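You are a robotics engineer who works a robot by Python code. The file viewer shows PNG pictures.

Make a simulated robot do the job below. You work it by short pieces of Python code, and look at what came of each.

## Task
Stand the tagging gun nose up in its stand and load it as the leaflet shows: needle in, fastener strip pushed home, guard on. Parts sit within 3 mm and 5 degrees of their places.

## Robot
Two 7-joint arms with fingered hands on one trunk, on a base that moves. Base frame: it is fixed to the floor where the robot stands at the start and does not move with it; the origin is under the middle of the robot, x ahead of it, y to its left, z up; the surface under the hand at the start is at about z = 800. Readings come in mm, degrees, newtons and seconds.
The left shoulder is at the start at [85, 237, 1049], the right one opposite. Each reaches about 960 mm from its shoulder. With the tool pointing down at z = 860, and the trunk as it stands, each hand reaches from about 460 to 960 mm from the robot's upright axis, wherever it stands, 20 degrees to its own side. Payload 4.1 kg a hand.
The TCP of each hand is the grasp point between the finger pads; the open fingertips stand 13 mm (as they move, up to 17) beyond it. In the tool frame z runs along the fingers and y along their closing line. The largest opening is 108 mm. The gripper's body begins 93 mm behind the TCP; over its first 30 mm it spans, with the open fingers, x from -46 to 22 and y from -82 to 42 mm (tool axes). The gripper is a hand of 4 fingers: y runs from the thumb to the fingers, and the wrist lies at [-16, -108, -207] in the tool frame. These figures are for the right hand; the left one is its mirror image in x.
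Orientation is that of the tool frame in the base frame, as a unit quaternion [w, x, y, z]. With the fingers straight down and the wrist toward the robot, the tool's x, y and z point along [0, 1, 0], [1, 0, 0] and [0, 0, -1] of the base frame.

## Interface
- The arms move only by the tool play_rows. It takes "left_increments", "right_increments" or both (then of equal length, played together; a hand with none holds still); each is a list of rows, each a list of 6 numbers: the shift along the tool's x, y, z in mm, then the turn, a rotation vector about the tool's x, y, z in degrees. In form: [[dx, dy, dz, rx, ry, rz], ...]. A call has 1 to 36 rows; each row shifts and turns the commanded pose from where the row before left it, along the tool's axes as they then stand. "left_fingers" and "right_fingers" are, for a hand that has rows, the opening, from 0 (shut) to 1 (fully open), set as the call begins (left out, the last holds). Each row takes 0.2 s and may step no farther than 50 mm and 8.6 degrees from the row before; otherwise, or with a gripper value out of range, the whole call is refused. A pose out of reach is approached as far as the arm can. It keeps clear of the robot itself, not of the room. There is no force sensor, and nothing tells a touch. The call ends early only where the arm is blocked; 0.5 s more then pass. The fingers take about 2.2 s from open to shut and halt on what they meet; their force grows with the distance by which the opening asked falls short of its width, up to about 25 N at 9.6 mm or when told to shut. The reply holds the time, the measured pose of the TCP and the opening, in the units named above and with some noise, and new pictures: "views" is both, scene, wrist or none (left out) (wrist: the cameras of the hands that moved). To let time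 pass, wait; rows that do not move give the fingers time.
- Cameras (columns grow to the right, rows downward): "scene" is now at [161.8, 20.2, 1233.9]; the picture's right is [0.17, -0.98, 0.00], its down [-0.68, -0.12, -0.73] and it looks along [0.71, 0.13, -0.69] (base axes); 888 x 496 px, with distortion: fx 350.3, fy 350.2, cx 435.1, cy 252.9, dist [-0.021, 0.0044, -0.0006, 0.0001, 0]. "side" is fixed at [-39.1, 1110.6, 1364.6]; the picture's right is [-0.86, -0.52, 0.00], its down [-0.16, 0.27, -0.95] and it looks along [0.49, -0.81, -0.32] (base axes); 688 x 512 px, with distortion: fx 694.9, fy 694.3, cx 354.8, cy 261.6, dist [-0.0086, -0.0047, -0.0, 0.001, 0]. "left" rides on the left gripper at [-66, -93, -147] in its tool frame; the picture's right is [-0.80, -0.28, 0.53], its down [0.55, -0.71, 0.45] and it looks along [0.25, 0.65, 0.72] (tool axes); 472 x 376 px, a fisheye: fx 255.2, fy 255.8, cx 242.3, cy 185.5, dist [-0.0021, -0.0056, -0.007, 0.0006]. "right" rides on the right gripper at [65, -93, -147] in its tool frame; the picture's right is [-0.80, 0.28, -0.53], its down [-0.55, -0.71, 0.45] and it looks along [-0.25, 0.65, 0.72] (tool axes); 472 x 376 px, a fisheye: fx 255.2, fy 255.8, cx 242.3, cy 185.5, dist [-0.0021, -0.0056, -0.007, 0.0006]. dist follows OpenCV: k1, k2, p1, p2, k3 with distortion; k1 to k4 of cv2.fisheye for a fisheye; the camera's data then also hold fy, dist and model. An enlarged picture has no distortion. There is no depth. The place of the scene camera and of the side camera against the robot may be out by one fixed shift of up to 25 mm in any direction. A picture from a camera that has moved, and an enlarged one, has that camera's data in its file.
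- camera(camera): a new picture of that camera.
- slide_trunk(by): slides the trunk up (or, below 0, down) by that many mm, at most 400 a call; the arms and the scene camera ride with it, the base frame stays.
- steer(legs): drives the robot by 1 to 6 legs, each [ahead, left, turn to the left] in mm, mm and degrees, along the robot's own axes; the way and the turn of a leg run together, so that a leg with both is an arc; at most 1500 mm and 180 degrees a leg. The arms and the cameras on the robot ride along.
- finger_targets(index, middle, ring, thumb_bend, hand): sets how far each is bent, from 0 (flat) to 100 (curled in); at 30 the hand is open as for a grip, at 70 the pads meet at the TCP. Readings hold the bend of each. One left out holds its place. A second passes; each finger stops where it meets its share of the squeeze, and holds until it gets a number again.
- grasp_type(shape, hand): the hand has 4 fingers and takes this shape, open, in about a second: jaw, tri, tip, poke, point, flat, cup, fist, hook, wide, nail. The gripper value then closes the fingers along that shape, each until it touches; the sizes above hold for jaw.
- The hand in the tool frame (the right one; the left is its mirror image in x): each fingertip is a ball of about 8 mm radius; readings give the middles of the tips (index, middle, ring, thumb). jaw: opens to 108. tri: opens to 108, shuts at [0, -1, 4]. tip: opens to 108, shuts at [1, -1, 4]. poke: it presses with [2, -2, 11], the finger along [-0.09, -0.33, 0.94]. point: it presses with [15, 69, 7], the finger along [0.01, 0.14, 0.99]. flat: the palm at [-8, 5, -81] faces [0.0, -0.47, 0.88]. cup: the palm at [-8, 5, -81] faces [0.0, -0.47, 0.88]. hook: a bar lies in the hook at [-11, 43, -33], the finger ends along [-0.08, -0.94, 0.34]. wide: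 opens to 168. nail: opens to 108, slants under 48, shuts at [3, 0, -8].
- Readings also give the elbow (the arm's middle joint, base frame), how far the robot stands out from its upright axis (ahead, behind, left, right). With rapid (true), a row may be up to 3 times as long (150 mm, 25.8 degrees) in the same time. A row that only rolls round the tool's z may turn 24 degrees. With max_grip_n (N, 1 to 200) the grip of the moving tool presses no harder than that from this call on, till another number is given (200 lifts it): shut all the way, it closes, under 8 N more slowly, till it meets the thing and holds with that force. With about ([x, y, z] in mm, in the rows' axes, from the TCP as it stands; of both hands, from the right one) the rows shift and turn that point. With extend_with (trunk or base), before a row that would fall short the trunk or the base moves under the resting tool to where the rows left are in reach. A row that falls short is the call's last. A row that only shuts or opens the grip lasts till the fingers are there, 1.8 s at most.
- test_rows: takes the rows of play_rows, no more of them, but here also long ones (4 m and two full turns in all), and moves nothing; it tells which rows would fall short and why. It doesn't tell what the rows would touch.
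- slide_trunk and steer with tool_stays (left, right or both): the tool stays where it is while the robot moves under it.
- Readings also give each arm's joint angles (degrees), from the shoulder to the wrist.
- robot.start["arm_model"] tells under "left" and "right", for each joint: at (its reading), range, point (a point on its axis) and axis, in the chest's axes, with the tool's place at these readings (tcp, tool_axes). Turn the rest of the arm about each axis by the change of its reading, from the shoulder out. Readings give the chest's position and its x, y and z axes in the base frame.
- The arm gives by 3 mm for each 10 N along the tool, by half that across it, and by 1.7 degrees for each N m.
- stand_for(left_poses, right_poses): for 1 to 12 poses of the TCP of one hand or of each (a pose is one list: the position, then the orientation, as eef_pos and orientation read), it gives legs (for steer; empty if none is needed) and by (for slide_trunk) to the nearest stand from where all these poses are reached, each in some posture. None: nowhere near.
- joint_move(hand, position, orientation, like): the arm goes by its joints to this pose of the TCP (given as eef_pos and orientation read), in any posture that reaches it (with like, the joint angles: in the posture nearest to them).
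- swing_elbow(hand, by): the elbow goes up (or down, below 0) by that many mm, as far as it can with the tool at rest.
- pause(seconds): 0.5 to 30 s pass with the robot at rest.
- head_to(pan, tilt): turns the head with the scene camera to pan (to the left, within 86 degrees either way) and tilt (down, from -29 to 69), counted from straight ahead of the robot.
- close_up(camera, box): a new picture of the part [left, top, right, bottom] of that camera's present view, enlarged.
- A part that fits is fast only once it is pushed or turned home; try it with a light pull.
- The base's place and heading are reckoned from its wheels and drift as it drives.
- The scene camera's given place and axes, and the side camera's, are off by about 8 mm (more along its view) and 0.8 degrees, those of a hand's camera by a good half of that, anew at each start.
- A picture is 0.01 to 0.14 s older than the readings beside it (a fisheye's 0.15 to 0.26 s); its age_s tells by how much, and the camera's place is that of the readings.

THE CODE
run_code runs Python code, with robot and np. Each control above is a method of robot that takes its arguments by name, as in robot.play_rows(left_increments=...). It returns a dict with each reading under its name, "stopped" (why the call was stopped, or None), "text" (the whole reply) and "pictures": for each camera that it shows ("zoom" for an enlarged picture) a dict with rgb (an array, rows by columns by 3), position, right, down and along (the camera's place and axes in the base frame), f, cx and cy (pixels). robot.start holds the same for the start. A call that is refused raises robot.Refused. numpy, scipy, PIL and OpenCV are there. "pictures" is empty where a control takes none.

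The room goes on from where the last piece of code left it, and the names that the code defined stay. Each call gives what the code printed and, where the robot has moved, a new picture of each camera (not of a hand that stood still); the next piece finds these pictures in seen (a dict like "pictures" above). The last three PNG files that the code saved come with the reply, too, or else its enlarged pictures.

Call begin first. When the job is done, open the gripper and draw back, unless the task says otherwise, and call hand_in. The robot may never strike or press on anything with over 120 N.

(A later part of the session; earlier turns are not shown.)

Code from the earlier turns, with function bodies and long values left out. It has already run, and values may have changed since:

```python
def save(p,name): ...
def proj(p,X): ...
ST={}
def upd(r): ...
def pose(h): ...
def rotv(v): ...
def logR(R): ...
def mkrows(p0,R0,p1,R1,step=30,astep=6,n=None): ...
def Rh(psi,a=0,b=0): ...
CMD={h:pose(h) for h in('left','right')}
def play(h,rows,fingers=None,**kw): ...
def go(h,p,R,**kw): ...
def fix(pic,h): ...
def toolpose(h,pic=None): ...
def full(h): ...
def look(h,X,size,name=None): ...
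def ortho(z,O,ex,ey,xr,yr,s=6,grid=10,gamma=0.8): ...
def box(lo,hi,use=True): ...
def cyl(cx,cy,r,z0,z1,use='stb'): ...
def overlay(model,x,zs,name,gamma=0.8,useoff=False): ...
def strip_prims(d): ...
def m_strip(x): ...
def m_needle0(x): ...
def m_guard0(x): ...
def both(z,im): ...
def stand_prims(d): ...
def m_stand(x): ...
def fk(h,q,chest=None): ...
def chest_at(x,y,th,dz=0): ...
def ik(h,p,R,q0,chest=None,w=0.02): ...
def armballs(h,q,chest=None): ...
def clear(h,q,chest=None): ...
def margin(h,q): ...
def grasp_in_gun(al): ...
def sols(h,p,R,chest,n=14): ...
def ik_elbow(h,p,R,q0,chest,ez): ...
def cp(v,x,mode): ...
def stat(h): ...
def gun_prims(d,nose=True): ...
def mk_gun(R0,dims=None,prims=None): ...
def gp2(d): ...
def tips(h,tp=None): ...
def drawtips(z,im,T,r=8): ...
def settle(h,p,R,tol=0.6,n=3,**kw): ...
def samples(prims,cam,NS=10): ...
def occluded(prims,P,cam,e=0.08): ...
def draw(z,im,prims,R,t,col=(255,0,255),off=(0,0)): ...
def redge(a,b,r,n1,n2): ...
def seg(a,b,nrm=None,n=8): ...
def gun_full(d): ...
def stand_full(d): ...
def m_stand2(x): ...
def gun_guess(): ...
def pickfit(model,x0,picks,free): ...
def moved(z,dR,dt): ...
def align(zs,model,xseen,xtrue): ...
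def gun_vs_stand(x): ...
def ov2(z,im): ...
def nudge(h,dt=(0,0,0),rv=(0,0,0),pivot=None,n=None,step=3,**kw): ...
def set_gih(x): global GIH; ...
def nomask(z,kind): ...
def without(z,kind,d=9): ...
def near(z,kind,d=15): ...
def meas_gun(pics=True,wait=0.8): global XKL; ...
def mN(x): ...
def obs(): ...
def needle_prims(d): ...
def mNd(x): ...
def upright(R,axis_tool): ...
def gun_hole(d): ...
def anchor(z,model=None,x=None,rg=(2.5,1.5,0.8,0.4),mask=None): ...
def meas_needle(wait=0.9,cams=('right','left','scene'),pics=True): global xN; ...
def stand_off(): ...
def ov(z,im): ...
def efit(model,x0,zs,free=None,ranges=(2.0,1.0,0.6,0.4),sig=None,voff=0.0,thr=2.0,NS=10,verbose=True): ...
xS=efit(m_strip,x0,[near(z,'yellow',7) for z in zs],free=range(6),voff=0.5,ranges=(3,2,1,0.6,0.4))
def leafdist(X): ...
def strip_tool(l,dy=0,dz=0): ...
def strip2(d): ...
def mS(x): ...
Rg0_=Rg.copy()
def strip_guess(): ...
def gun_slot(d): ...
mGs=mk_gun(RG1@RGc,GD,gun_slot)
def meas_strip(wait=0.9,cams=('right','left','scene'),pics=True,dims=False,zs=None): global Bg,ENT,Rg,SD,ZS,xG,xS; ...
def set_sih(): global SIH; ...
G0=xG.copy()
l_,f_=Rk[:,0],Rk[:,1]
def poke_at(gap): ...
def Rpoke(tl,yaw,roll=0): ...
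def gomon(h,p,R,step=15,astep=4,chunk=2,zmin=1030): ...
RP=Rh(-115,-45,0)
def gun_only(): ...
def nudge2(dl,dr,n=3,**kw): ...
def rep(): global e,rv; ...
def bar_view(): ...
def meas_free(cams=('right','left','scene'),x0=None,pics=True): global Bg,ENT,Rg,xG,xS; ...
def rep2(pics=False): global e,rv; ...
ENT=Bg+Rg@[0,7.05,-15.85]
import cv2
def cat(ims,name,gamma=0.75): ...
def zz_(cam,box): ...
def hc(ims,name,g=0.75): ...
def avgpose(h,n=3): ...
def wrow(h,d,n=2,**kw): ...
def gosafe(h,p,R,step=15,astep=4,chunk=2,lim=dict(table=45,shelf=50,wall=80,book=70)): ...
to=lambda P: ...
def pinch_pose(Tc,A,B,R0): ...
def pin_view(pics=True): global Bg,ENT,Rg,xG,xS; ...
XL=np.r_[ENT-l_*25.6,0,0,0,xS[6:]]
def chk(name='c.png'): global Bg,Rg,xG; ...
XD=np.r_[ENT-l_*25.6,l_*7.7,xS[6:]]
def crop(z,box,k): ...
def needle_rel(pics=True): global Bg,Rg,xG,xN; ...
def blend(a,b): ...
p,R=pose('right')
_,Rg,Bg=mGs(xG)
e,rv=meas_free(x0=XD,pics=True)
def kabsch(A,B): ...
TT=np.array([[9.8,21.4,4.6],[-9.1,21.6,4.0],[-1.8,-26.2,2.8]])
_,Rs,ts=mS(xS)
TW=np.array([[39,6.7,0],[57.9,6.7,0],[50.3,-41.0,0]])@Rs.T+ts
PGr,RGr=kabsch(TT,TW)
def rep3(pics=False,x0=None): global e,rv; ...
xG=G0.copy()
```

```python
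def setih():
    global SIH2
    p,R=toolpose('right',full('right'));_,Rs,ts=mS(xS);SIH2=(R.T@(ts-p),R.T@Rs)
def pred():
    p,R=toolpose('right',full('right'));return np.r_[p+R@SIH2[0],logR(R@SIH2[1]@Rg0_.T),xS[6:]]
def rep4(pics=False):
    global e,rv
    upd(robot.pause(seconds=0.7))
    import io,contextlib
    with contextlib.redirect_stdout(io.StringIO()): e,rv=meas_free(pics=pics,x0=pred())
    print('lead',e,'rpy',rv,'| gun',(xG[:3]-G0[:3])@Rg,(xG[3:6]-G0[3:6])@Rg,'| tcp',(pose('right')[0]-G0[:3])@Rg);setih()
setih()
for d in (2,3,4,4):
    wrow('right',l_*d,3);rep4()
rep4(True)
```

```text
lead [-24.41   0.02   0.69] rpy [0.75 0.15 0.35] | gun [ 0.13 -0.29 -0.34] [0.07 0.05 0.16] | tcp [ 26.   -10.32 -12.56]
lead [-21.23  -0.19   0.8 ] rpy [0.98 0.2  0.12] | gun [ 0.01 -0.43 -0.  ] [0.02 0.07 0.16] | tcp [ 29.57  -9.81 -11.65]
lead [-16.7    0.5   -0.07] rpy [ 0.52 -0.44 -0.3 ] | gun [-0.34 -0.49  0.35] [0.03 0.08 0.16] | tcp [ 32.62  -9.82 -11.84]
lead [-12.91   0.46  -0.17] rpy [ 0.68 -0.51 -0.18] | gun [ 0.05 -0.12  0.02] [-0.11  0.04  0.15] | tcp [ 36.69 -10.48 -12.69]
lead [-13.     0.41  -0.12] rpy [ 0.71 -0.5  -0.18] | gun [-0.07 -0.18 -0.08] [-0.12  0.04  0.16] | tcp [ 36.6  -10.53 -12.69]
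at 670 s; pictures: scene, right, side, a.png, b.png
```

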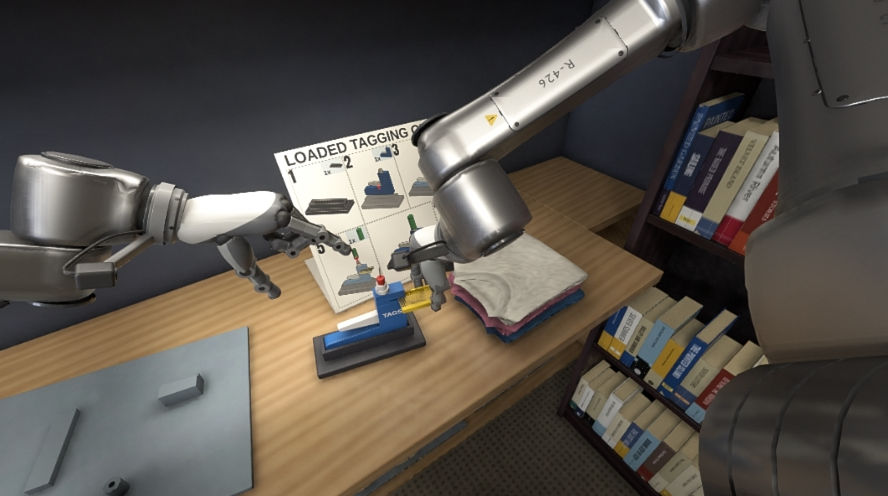

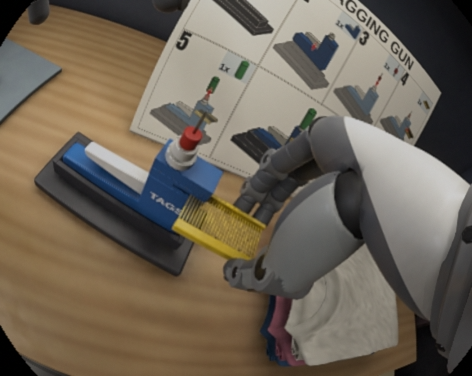

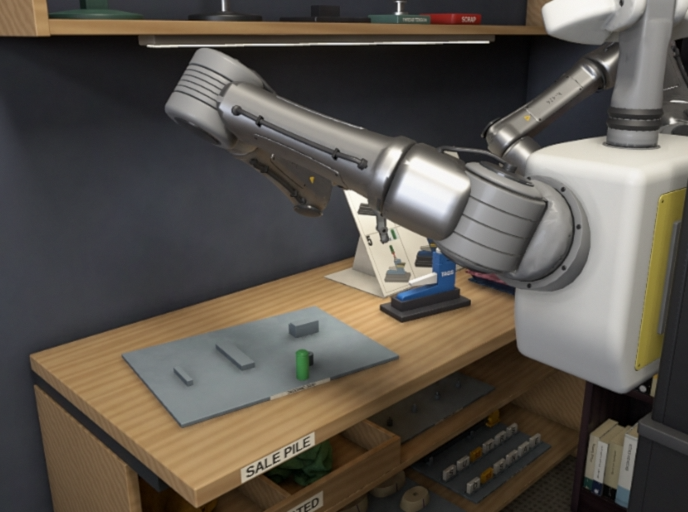

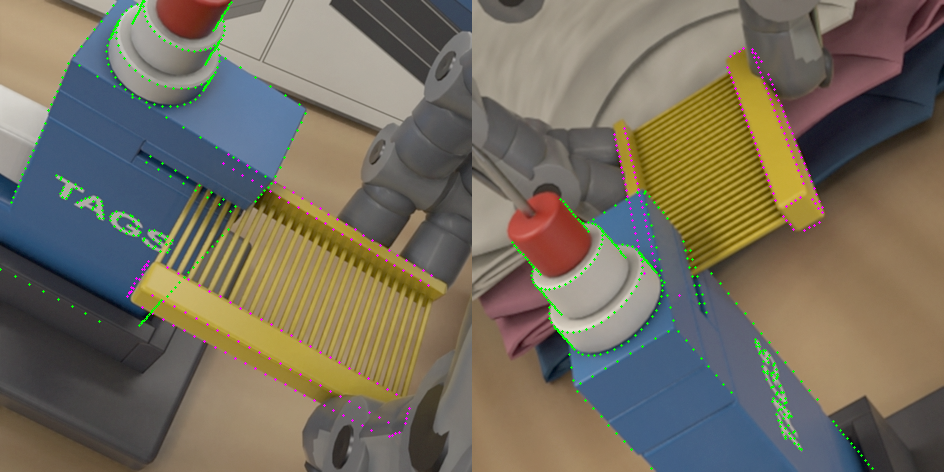

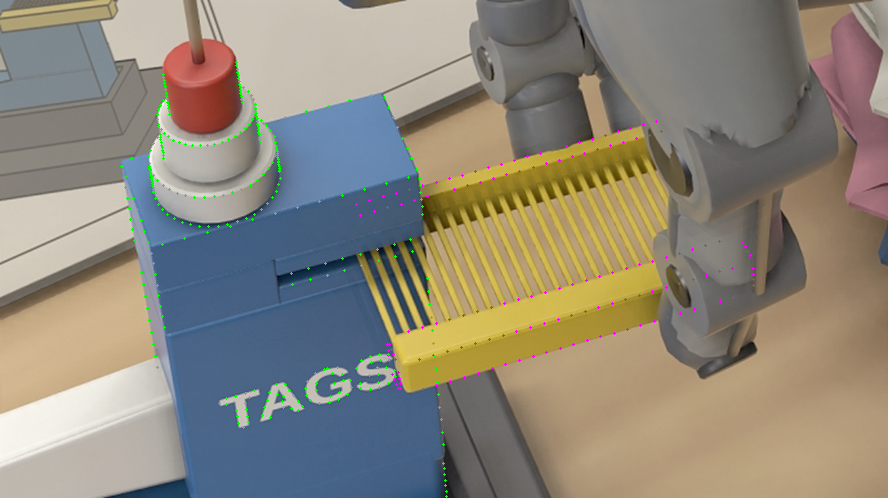

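```python
for d in (4,4):
    wrow('right',l_*d,3);rep4()
for d in (4,4,4,3,2):
    wrow('right',-l_*d,3);rep4()
```

```text
lead [-8.83  0.38 -0.05] rpy [ 1.06 -0.51 -0.24] | gun [0.31 0.45 0.  ] [-0.36  0.08  0.16] | tcp [ 42.22  -8.48 -12.08]
lead [-3.62  0.23  0.06] rpy [ 0.82 -0.39 -0.68] | gun [ 0.3  -0.17 -0.31] [0.06 0.06 0.21] | tcp [ 45.77 -10.93 -12.44]
lead [-8.27  0.2   0.16] rpy [ 0.7  -0.34 -0.57] | gun [ 0.44  0.28 -0.53] [0.05 0.03 0.21] | tcp [ 41.54  -9.27 -13.86]
lead [-13.56   0.13   0.41] rpy [ 0.61 -0.68 -0.69] | gun [ 0.34  0.54 -0.25] [-0.4   0.14  0.17] | tcp [ 37.32  -9.68 -11.37]
lead [-16.34   0.28   0.12] rpy [ 0.73 -0.74 -0.47] | gun [ 0.36 -0.1  -0.24] [0.   0.11 0.22] | tcp [ 34.09  -9.64 -12.23]
lead [-19.54   0.36   0.16] rpy [ 0.58 -0.8  -0.38] | gun [-0.1   0.23  0.02] [-0.27  0.05  0.21] | tcp [ 30.81  -9.59 -11.41]
lead [-21.83  -0.27   0.56] rpy [ 1.07 -0.05 -0.42] | gun [-0.19 -0.33  0.17] [0.04 0.04 0.22] | tcp [ 27.73 -10.68 -12.77]
at 682 s; pictures: scene, right, side, 1759_zoom.png, 1761_zoom.png, 1763_zoom.png
```

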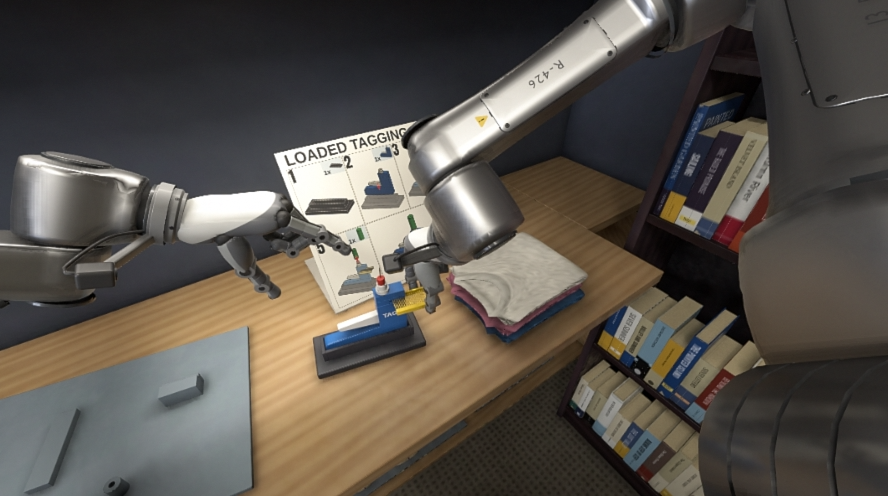

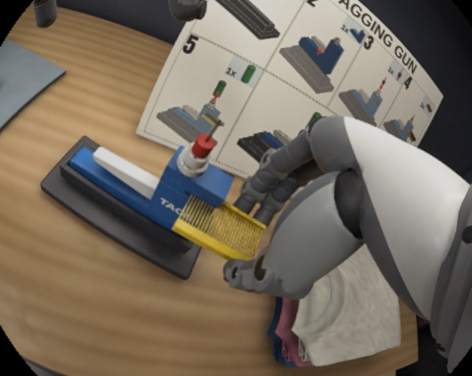

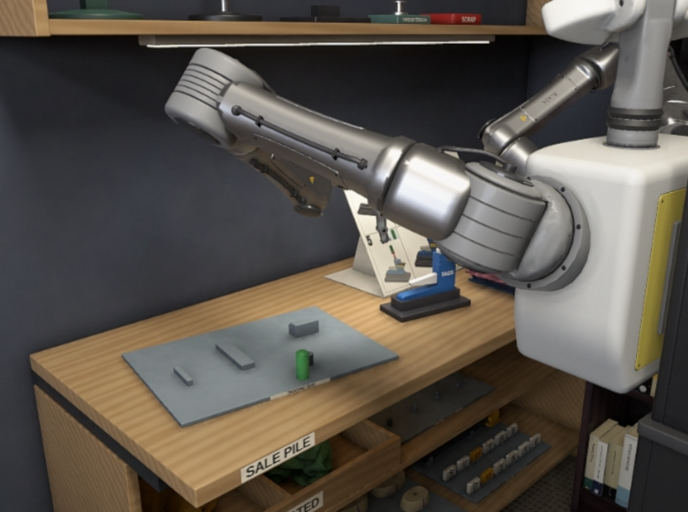

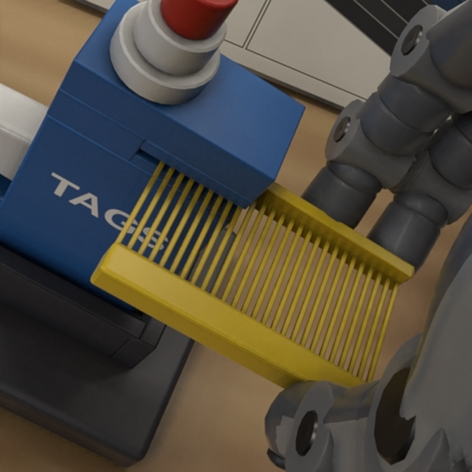

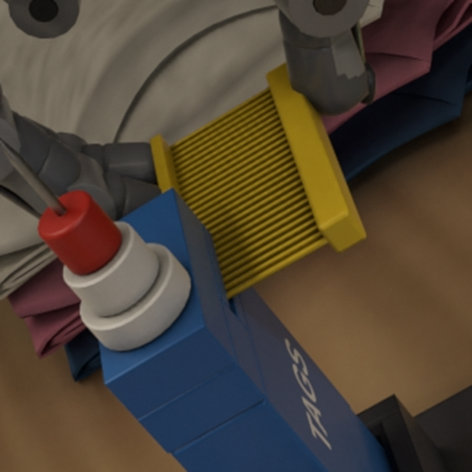

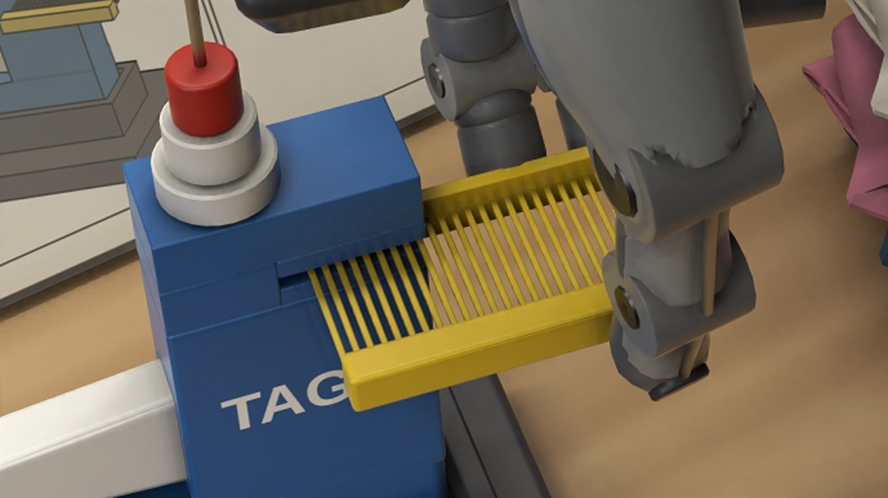

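```python
for d in (1.2,1.2,1.2,1.2,1.2):
    wrow('right',-l_*d,2);rep4()
    if ((xG[:3]-G0[:3])@Rg)[0]<-1.5: break
save(bar_view(),'c.png')
```

```text
lead [-21.78  -0.2   -0.41] rpy [ 0.75 -0.79 -0.24] | gun [-0.19 -0.45  0.29] [0.07 0.03 0.23] | tcp [ 27.73 -10.69 -12.76]
lead [-24.17  -0.36   0.64] rpy [0.24 0.35 0.22] | gun [-0.31 -0.08  0.05] [0.11 0.03 0.25] | tcp [ 25.62 -10.33 -12.76]
lead [-25.69  -0.78   0.23] rpy [ 0.2  -0.08  0.47] | gun [ 0.27 -0.12  0.01] [0.1  0.03 0.21] | tcp [ 25.76 -10.13 -11.56]
lead [-25.64  -0.75   0.1 ] rpy [0.59 0.98 0.24] | gun [-0.53  0.07  0.44] [ 0.01 -0.42  0.27] | tcp [ 24.12  -8.9  -12.46]
lead [-25.41  -0.59   0.16] rpy [ 0.76  1.61 -0.26] | gun [-1.3  -0.34  1.06] [ 0.07 -0.66  0.29] | tcp [ 23.59 -10.63 -12.45]
at 690 s; pictures: scene, right, side, c.png
```

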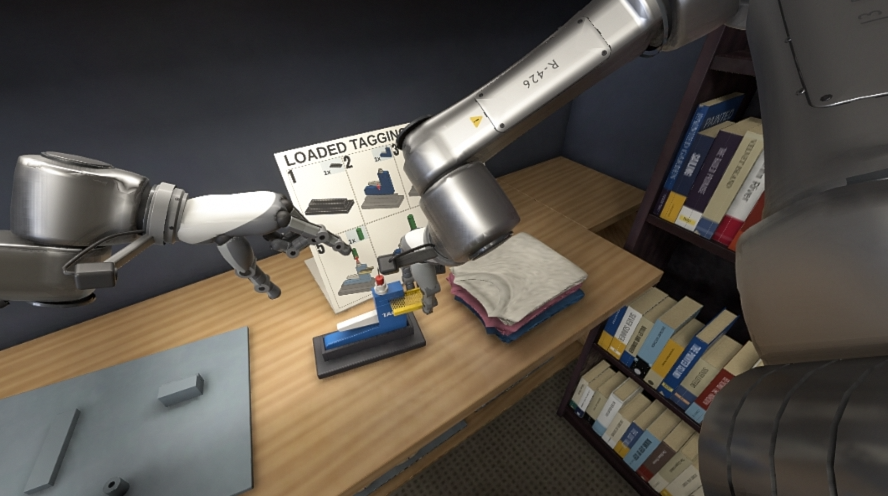

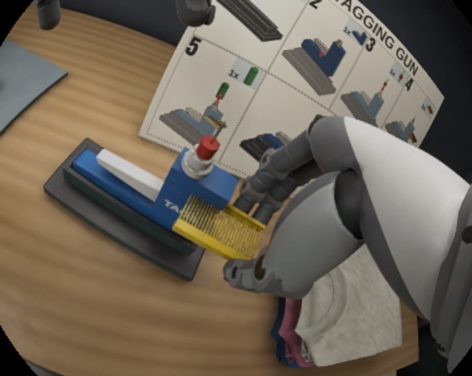

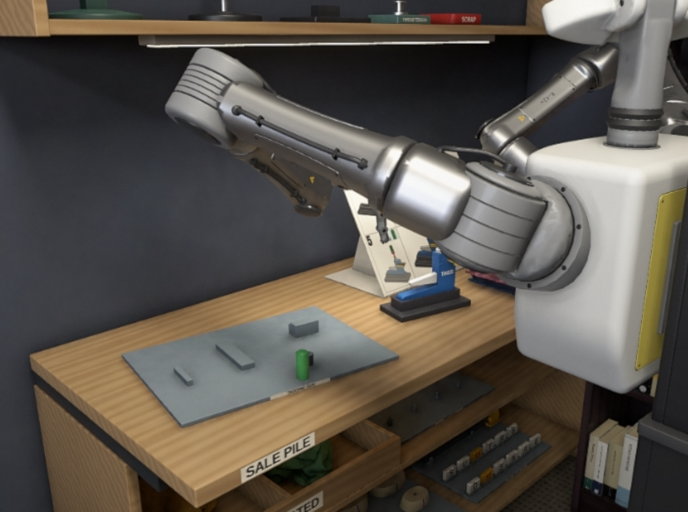

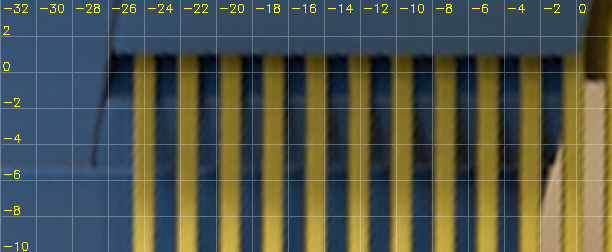

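```python
wrow('right',l_*1.4,2);rep4()
p,R=pose('left')
gomon('left',p-l_*15,R)
upd(robot.grasp_type(shape='poke',hand='left'));CMD['left']=pose('left');play('left',[[0]*6]*5,fingers=0.0,max_grip_n=200)
tipL=np.array(ST['left_fingertips'][0]);print(tipL)
gomon('left',Bg+Rg@[-85,7,10]-RP@tipL,RP) and gomon('left',Bg+Rg@[-60,7,-15]-RP@tipL,RP,step=6)
upd(robot.pause(seconds=0.6));print((tips('left')[0]-Bg)@Rg)
rep4(True)
```

```text
lead [-25.59  -0.58   0.13] rpy [ 0.52  0.29 -0.17] | gun [-0.8  -0.15  0.74] [ 0.09 -0.25  0.26] | tcp [ 24.13 -10.39 -12.28]
lowest elbow 1263.6 err [-0.61 -0.72 -1.8 ]
left [ 103.   50. -113.  107.   18.   27.   69.] elbow [573.2, 425.5, 1263.6] {'table': 212, 'shelf': 108, 'wall': 242, 'book': 772}
[-1.8  0.4  3.2]
lowest elbow 1081.9 err [ 0.1   0.17 -0.56]
left [ 74.  43. -92. 103.  22.  24.  50.] elbow [586.7, 430.1, 1081.9] {'table': 82, 'shelf': 216, 'wall': 244, 'book': 746}
lowest elbow 1058.9 err [ 2.07 -0.04  0.92]
left [ 72.  38. -92. 100.  22.  22.  48.] elbow [583.6, 409.1, 1058.9] {'table': 59, 'shelf': 235, 'wall': 249, 'book': 722}
[-60.4    8.39 -13.44]
lead [-25.91  -1.     0.67] rpy [0.59 0.24 0.41] | gun [-0.29 -0.28  0.4 ] [-0.05  0.09  0.13] | tcp [ 25.21 -10.7  -11.17]
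at 702 s; pictures: scene, left, side, a.png, b.png
```

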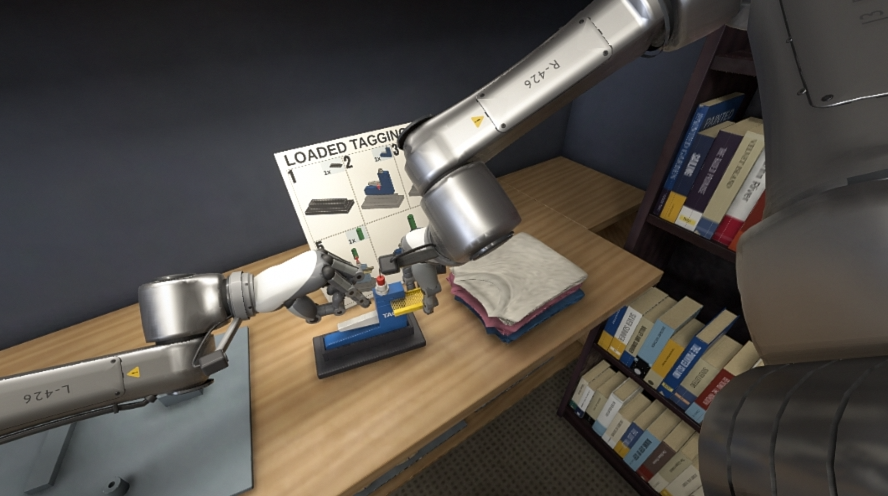

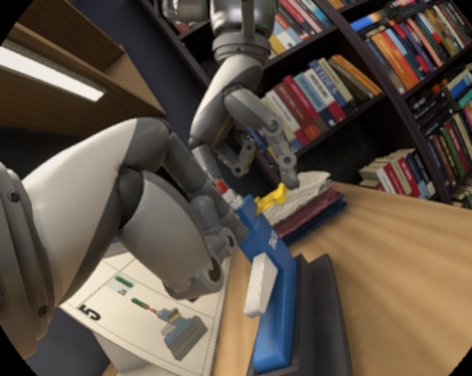

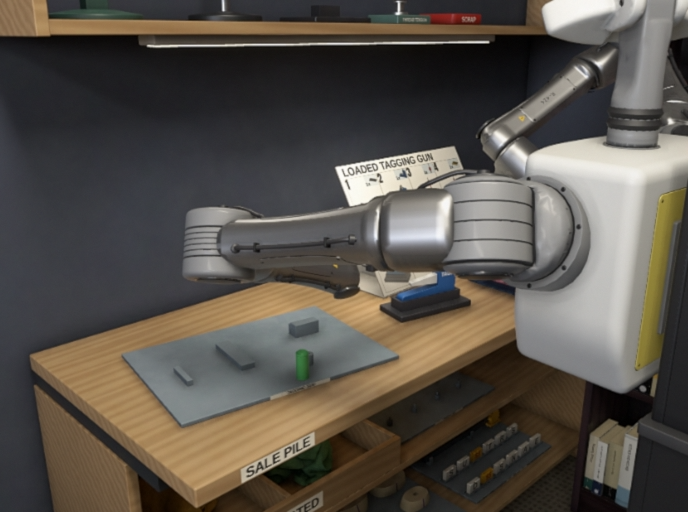

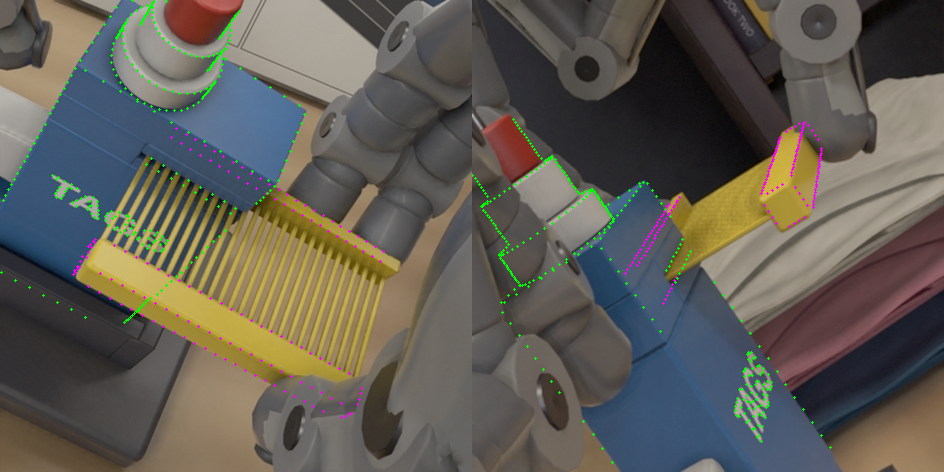

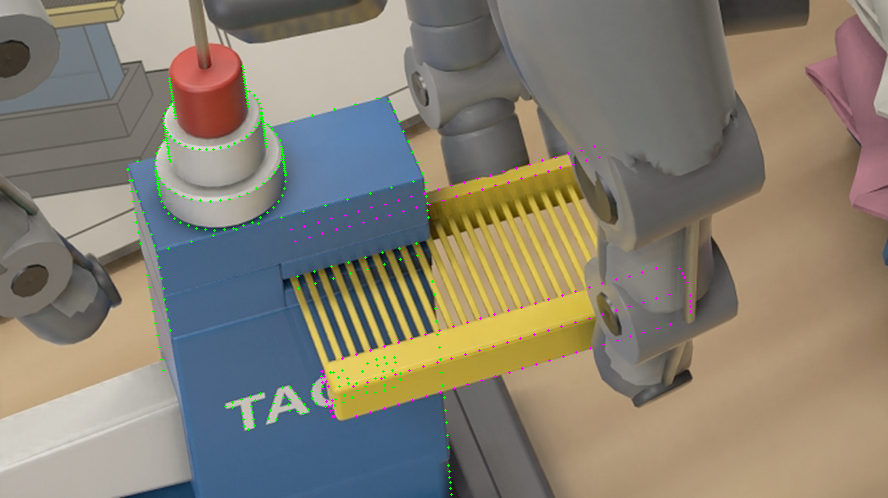

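```python
def wrow2(dl,dr,n=2,**kw):
    a={}
    for h,d in(('left',dl),('right',dr)):
        R=pose(h)[1];a[h+'_increments']=[list(R.T@np.array(d,float)/n)+[0,0,0]]*n
    return upd(robot.play_rows(**a,**kw))
CMD['right']=pose('right');play('right',[[0]*6]*3,fingers=0.0,max_grip_n=18)
wrow2(l_*5.8-f_*1.4+[0,0,-1.0],f_*0.7,4);rep4();print('  left',(tips('left')[0]-Bg)@Rg,ST['left_fingertips'][0],(pose('left')[0]-G0[:3])@Rg)
for i in range(2):
    wrow2(l_*1.3,-l_*1.8,2);rep4();print('  left',(tips('left')[0]-Bg)@Rg,ST['left_fingertips'][0],(pose('left')[0]-G0[:3])@Rg,[ST['right_fingertips'][i] for i in (0,1,3)])
save(bar_view(),'c.png')
```

```text
lead [-25.45   0.39  -0.44] rpy [ 0.91 -0.48 -1.02] | gun [-0.12  0.45 -0.12] [-0.24  0.06  0.35] | tcp [ 23.58  -8.97 -13.8 ]
  left [-55.57   5.19 -14.08] [-1.8, 0.4, 3.2] [-58.61   6.61 -13.44]
lead [-25.52   0.22  -0.45] rpy [ 0.68 -0.17 -1.31] | gun [-0.76  1.24  0.47] [-0.39 -0.52  0.39] | tcp [ 22.78  -9.4  -13.36]
  left [-53.8    5.05 -15.18] [-2.5, -0.8, 3.1] [-56.55   7.68 -11.93] [[9.9, 21.8, 4.3], [-9.6, 22.2, 4.5], [-1.9, -26.1, 2.7]]
lead [-26.85   0.25  -0.22] rpy [ 1.5   0.14 -2.26] | gun [-1.37  1.15  1.19] [-0.66 -0.35  0.38] | tcp [ 22.21 -10.13 -11.74]
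  left [-53.08   5.5  -15.71] [-2.5, -0.8, 3.1] [-56.42   8.   -11.76] [[8.5, 22.9, 3.4], [-9.6, 20.8, 3.3], [-1.9, -26.1, 2.7]]
at 708 s; pictures: scene, left, side, c.png
```

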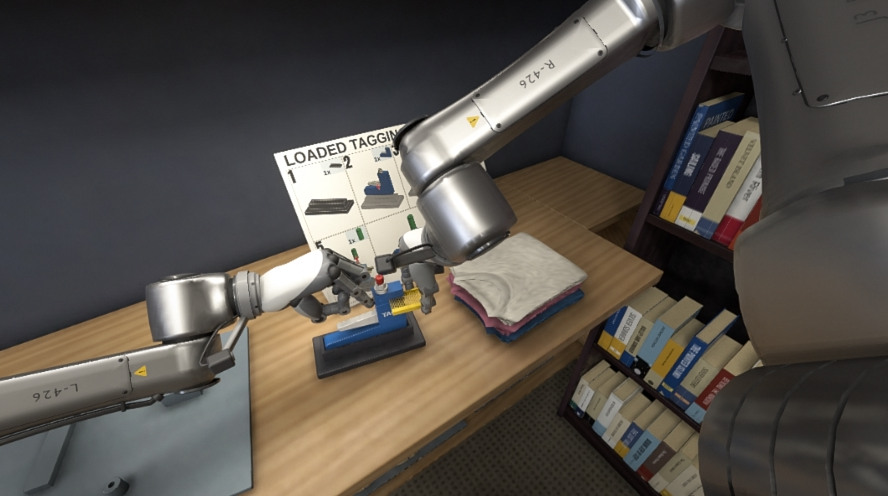

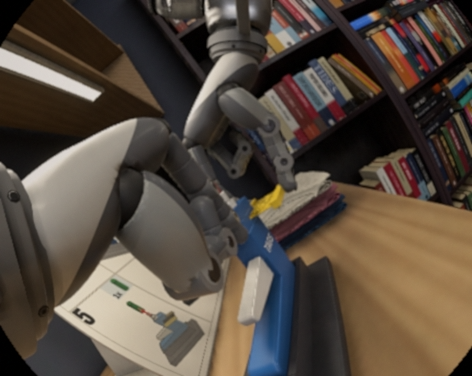

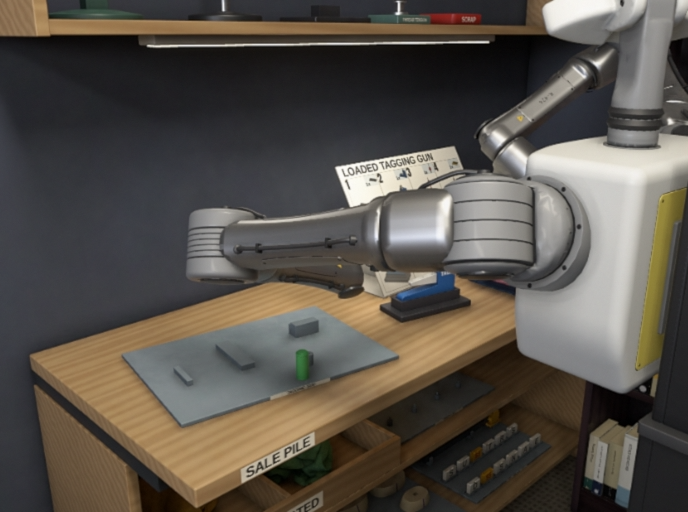

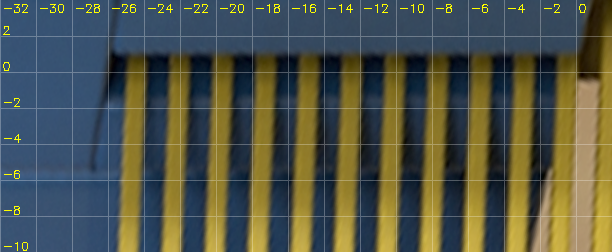

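```python
def wturn(h,rvw,pivot,d=(0,0,0),n=3):
    p,R=pose(h);dR=rotv(rvw);p1=pivot+dR@(p-pivot)+np.array(d,float)
    return upd(robot.play_rows(**{h+'_increments':mkrows(p,R,p1,dR@R,n=n)}))
wturn('right',np.array([0,0,2.2]),ENT+l_*25-f_*3,d=-f_*0.3)
xS[:3]+=l_*1.2;setih()
rep4();print('  left',(tips('left')[0]-Bg)@Rg,ST['left_fingertips'][0],(pose('left')[0]-G0[:3])@Rg,[ST['right_fingertips'][i] for i in (0,1,3)])
wrow2(l_*1.5,-l_*1.6,2);rep4(True);print('  left',(tips('left')[0]-Bg)@Rg,ST['left_fingertips'][0],(pose('left')[0]-G0[:3])@Rg,[ST['right_fingertips'][i] for i in (0,1,3)])
save(bar_view(),'c.png')
```

```text
lead [-25.52   0.42  -0.53] rpy [ 1.14  0.11 -1.18] | gun [-1.02  1.46  1.  ] [-0.48 -0.42  0.4 ] | tcp [ 22.62  -8.82 -12.52]
  left [-54.12   4.87 -14.95] [-2.1, -0.5, 2.7] [-57.37   7.61 -11.72] [[8.5, 22.9, 3.4], [-10.0, 22.3, 3.5], [-1.9, -26.1, 2.7]]
lead [-25.42   0.34  -0.5 ] rpy [ 1.39 -0.07 -2.07] | gun [-0.98  1.64  1.16] [-0.53 -0.45  0.47] | tcp [ 21.44  -8.31 -12.33]
  left [-54.5    4.33 -15.99] [-2.6, -2.1, 2.8] [-56.03   7.7  -11.89] [[8.9, 23.2, 4.7], [-9.7, 21.0, 4.3], [-1.9, -26.1, 2.7]]
at 711 s; pictures: scene, side, a.png, b.png, c.png
```

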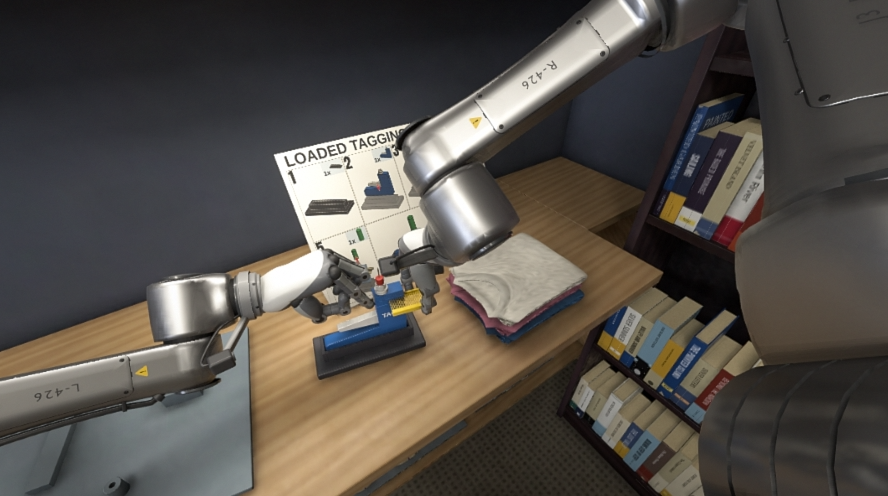

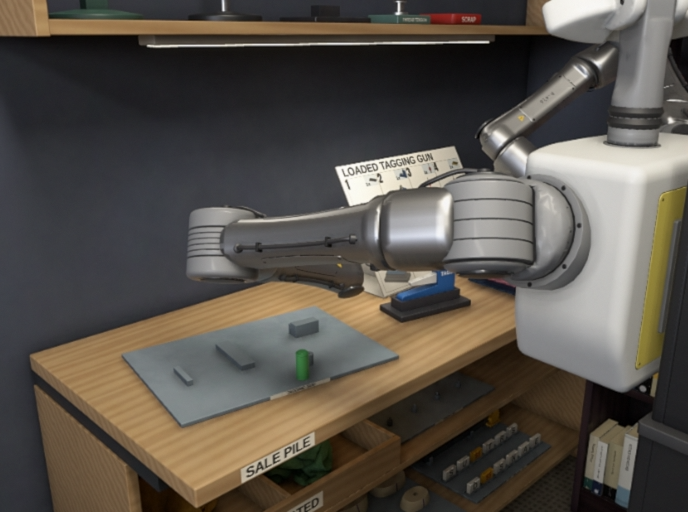

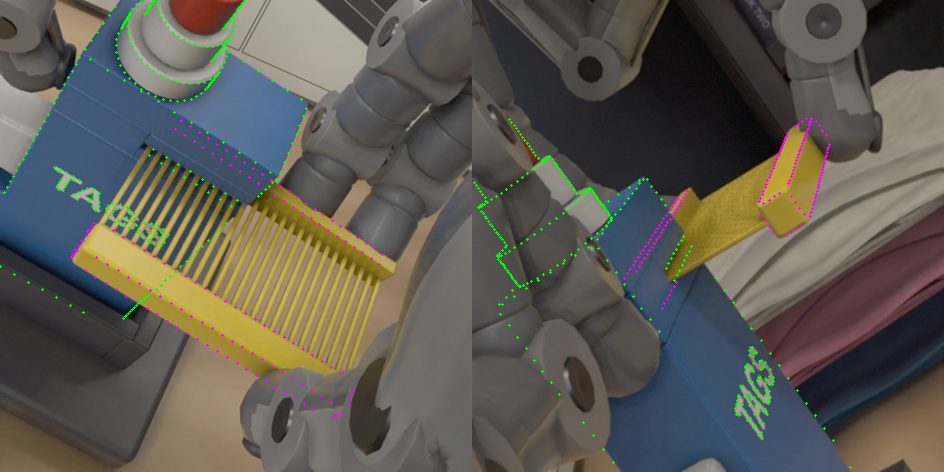

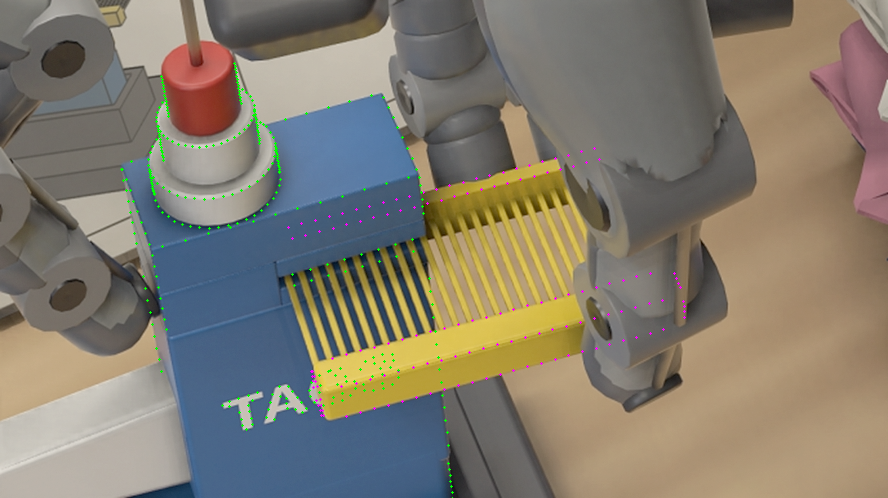

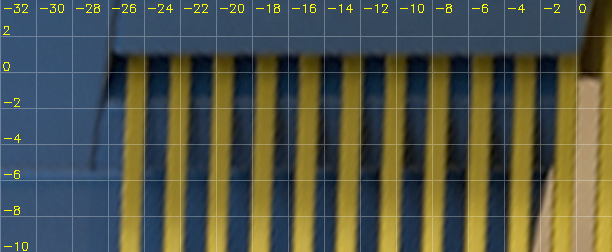

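```python
def st2(): print('  left',((tips('left')[0]-Bg)@Rg).round(1),ST['left_fingertips'][0],[ST['right_fingertips'][i] for i in (0,1,3)])
wrow2(-l_*3.6,l_*4.4,4);rep4();st2()
wrow('right',l_*3.0,3);rep4();st2()
```

```text
lead [-25.23   0.33  -0.61] rpy [ 1.49 -0.39 -1.1 ] | gun [-0.05  1.34  0.88] [-0.7   0.03  0.32] | tcp [ 23.63  -8.93 -13.68]
  left [-53.2   5.7 -13.8] [-1.4, 2.4, 4.1] [[8.3, 21.4, 3.6], [-10.2, 22.3, 4.1], [-1.9, -26.1, 2.7]]
lead [-25.03   0.5   -0.76] rpy [ 1.02 -1.89  0.26] | gun [0.36 0.05 0.71] [-0.17  0.72  0.35] | tcp [ 26.71  -8.7  -11.27]
  left [-52.6   5.7 -13.3] [-2.4, 2.9, 3.5] [[8.3, 21.4, 3.6], [-8.7, 22.0, 4.9], [-1.9, -26.1, 2.7]]
at 715 s; pictures: scene, right, side, 1894_zoom.png, 1896_zoom.png, 1898_zoom.png
```

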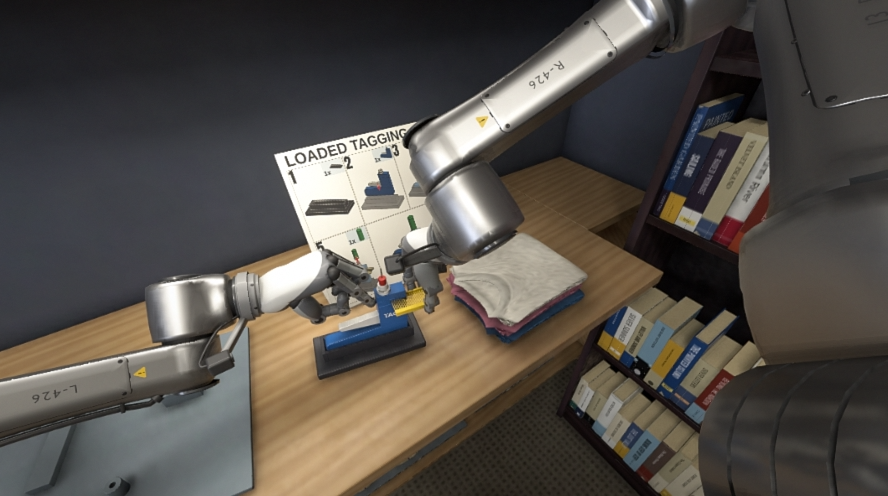

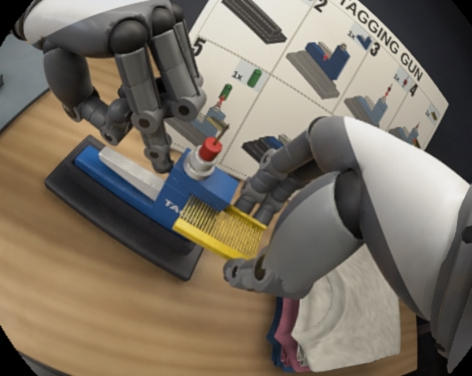

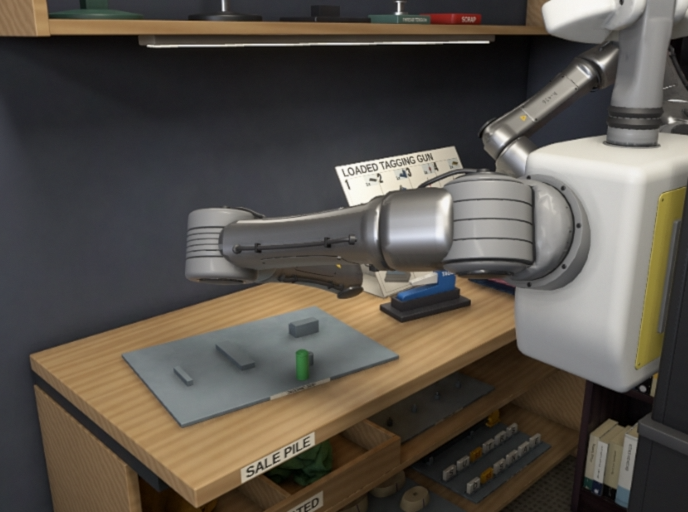

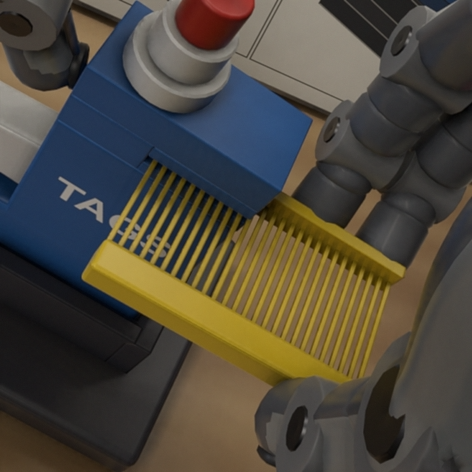

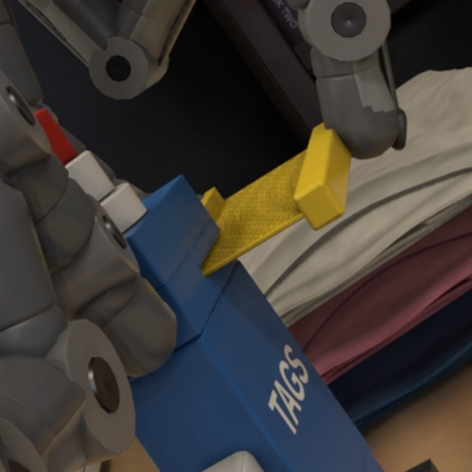

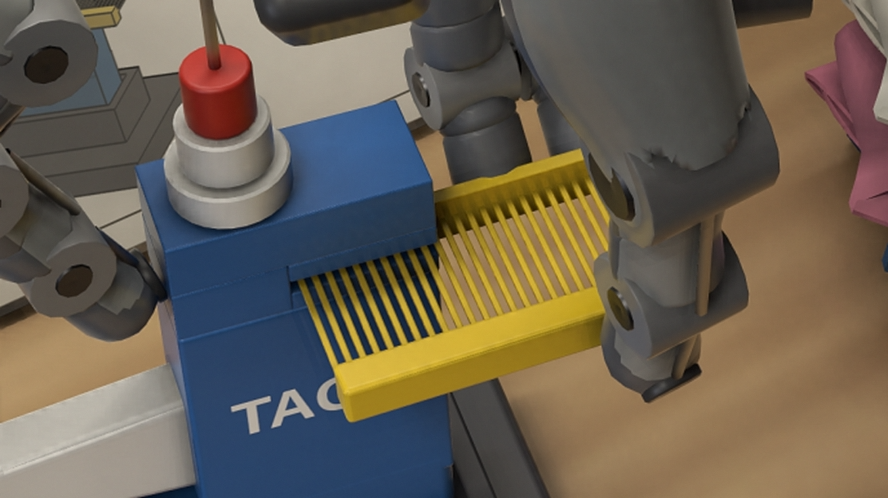

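```python
wrow('left',-l_*4.5,3);rep4();st2()
wrow('right',l_*1.3-f_*0.8+[0,0,0.3],2);rep4();st2()
```

```text
lead [-25.98  -0.43   0.62] rpy [ 0.92 -0.25  1.39] | gun [ 0.99 -0.13  0.12] [-0.02  0.15  0.33] | tcp [ 26.42  -8.81 -11.52]
  left [-59.7   4.7 -12.7] [-3.0, 1.4, 3.1] [[8.3, 21.4, 3.6], [-8.7, 22.0, 4.9], [-1.9, -26.1, 2.7]]
lead [-25.29  -0.86   0.84] rpy [0.79 0.03 1.34] | gun [ 0.77 -0.25 -0.29] [0.17 0.1  0.33] | tcp [ 27.    -9.78 -12.81]
  left [-59.5   4.8 -12.3] [-3.0, 1.4, 3.1] [[8.3, 21.4, 3.6], [-8.7, 22.0, 4.9], [-1.9, -26.1, 2.7]]
at 719 s; pictures: scene, left, side, 1911_zoom.png, 1913_zoom.png, 1915_zoom.png
```

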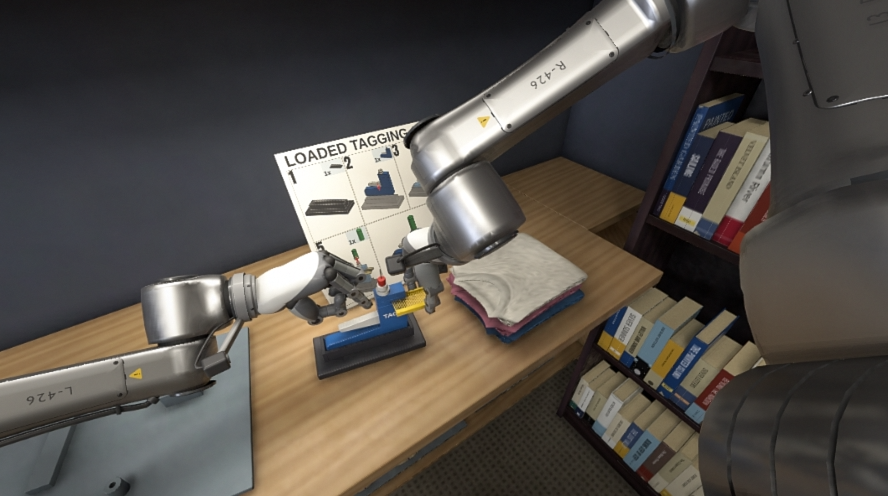

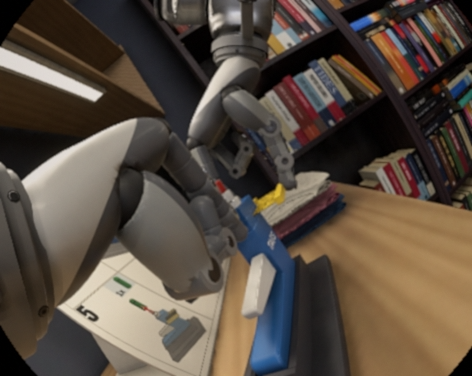

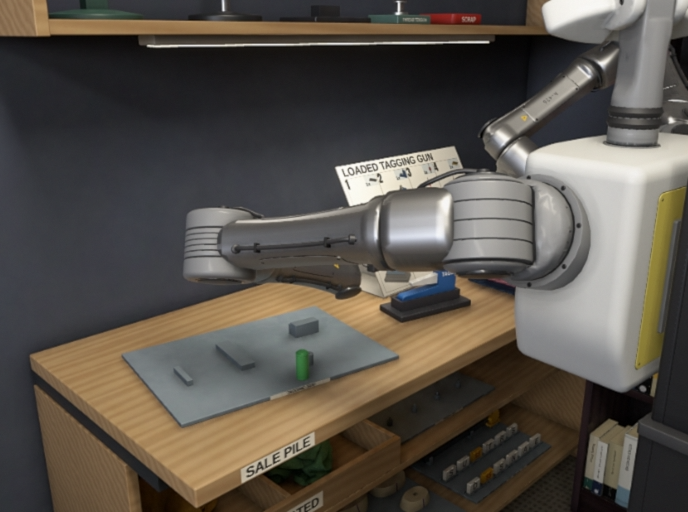

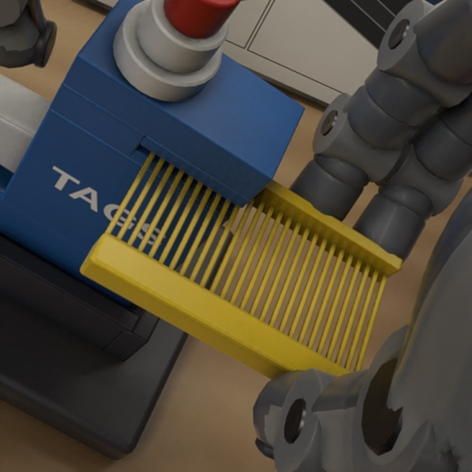

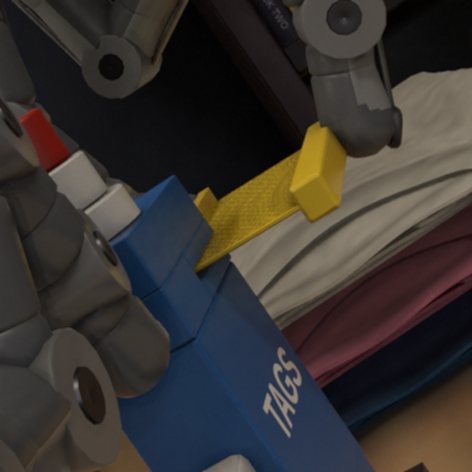

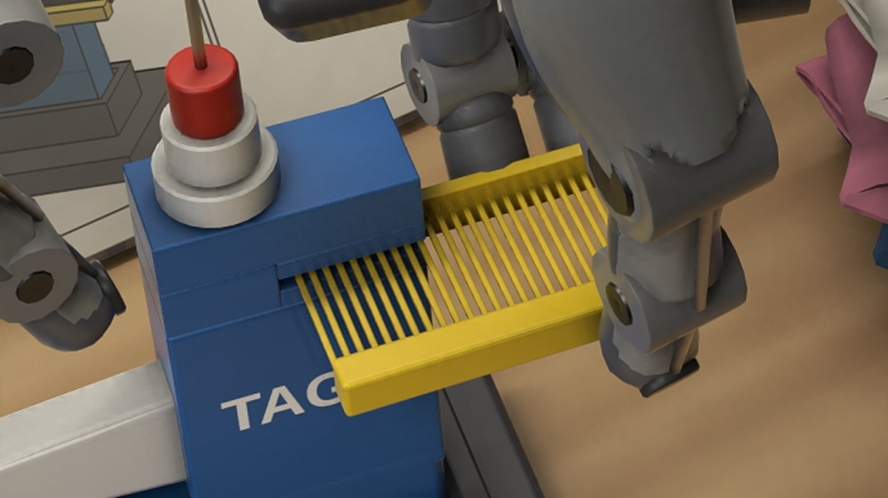

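```python
def first_bar(name=None):
    z=look('scene',Bg+Rg@[-15,-5,-16],75);q=near(z,'blue',41);q['mask']=q['mask']*without(z,'yellow',7)['mask']
    a,o=anchor(z,mGs,xG,mask=q);ls=np.arange(-30,-3,0.05);res=[]
    for y in(-1,-8):
        prof=0
        for dy in(-1,-.5,0,.5,1):
            P=Bg+np.c_[ls,np.full_like(ls,y+dy),np.full_like(ls,-15.3)]@Rg.T;uv=proj(a,P).astype(np.float32)
            c=cv2.remap(a['rgb'],uv[None,:,0],uv[None,:,1],cv2.INTER_LINEAR)[0].astype(float);prof=prof+c[:,0]-c[:,2]
        th=(prof.max()+np.percentile(prof,10))/2;on=prof>th
        st=np.where(on[1:]&~on[:-1])[0];en=np.where(~on[1:]&on[:-1])[0];en=en[en>st[0]];n=min(len(st),len(en),6)
        res.append(np.mean((ls[st[:n]]+ls[en[:n]])/2-2.382*np.arange(n)))
    sl=(res[0]-res[1])/7
    if name: save(ortho(a,Bg+Rg@[0,0,-15.3],Rg[:,0],Rg[:,1],(-32,2),(-10,4),s=18,grid=2),name)
    return res[0]+sl*8.05-1.19,-np.degrees(sl)
def rep5(pics=False):
    global e,rv,xS
    upd(robot.pause(seconds=0.7))
    import io,contextlib
    with contextlib.redirect_stdout(io.StringIO()):
        meas_free(pics=False,x0=pred());L,yw=first_bar('c.png')
        x0=xS.copy();x0[:3]+=l_*(L-((xS[:3]-ENT)@Rg)[0]);e,rv=meas_free(pics=pics,x0=x0)
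    print('bars: depth %.2f yaw %.1f |'%(L,yw),'lead',e,'rpy',rv,'| gun',(xG[:3]-G0[:3])@Rg,(xG[3:6]-G0[3:6])@Rg);setih()
rep5(True)
```

```text
bars: depth -23.72 yaw 0.7 | lead [-24.22  -0.67   0.62] rpy [ 0.71 -0.31  1.12] | gun [ 0.65 -0.44 -0.42] [0.19 0.11 0.31]
at 719 s; pictures: scene, side, c.png, a.png, b.png
```

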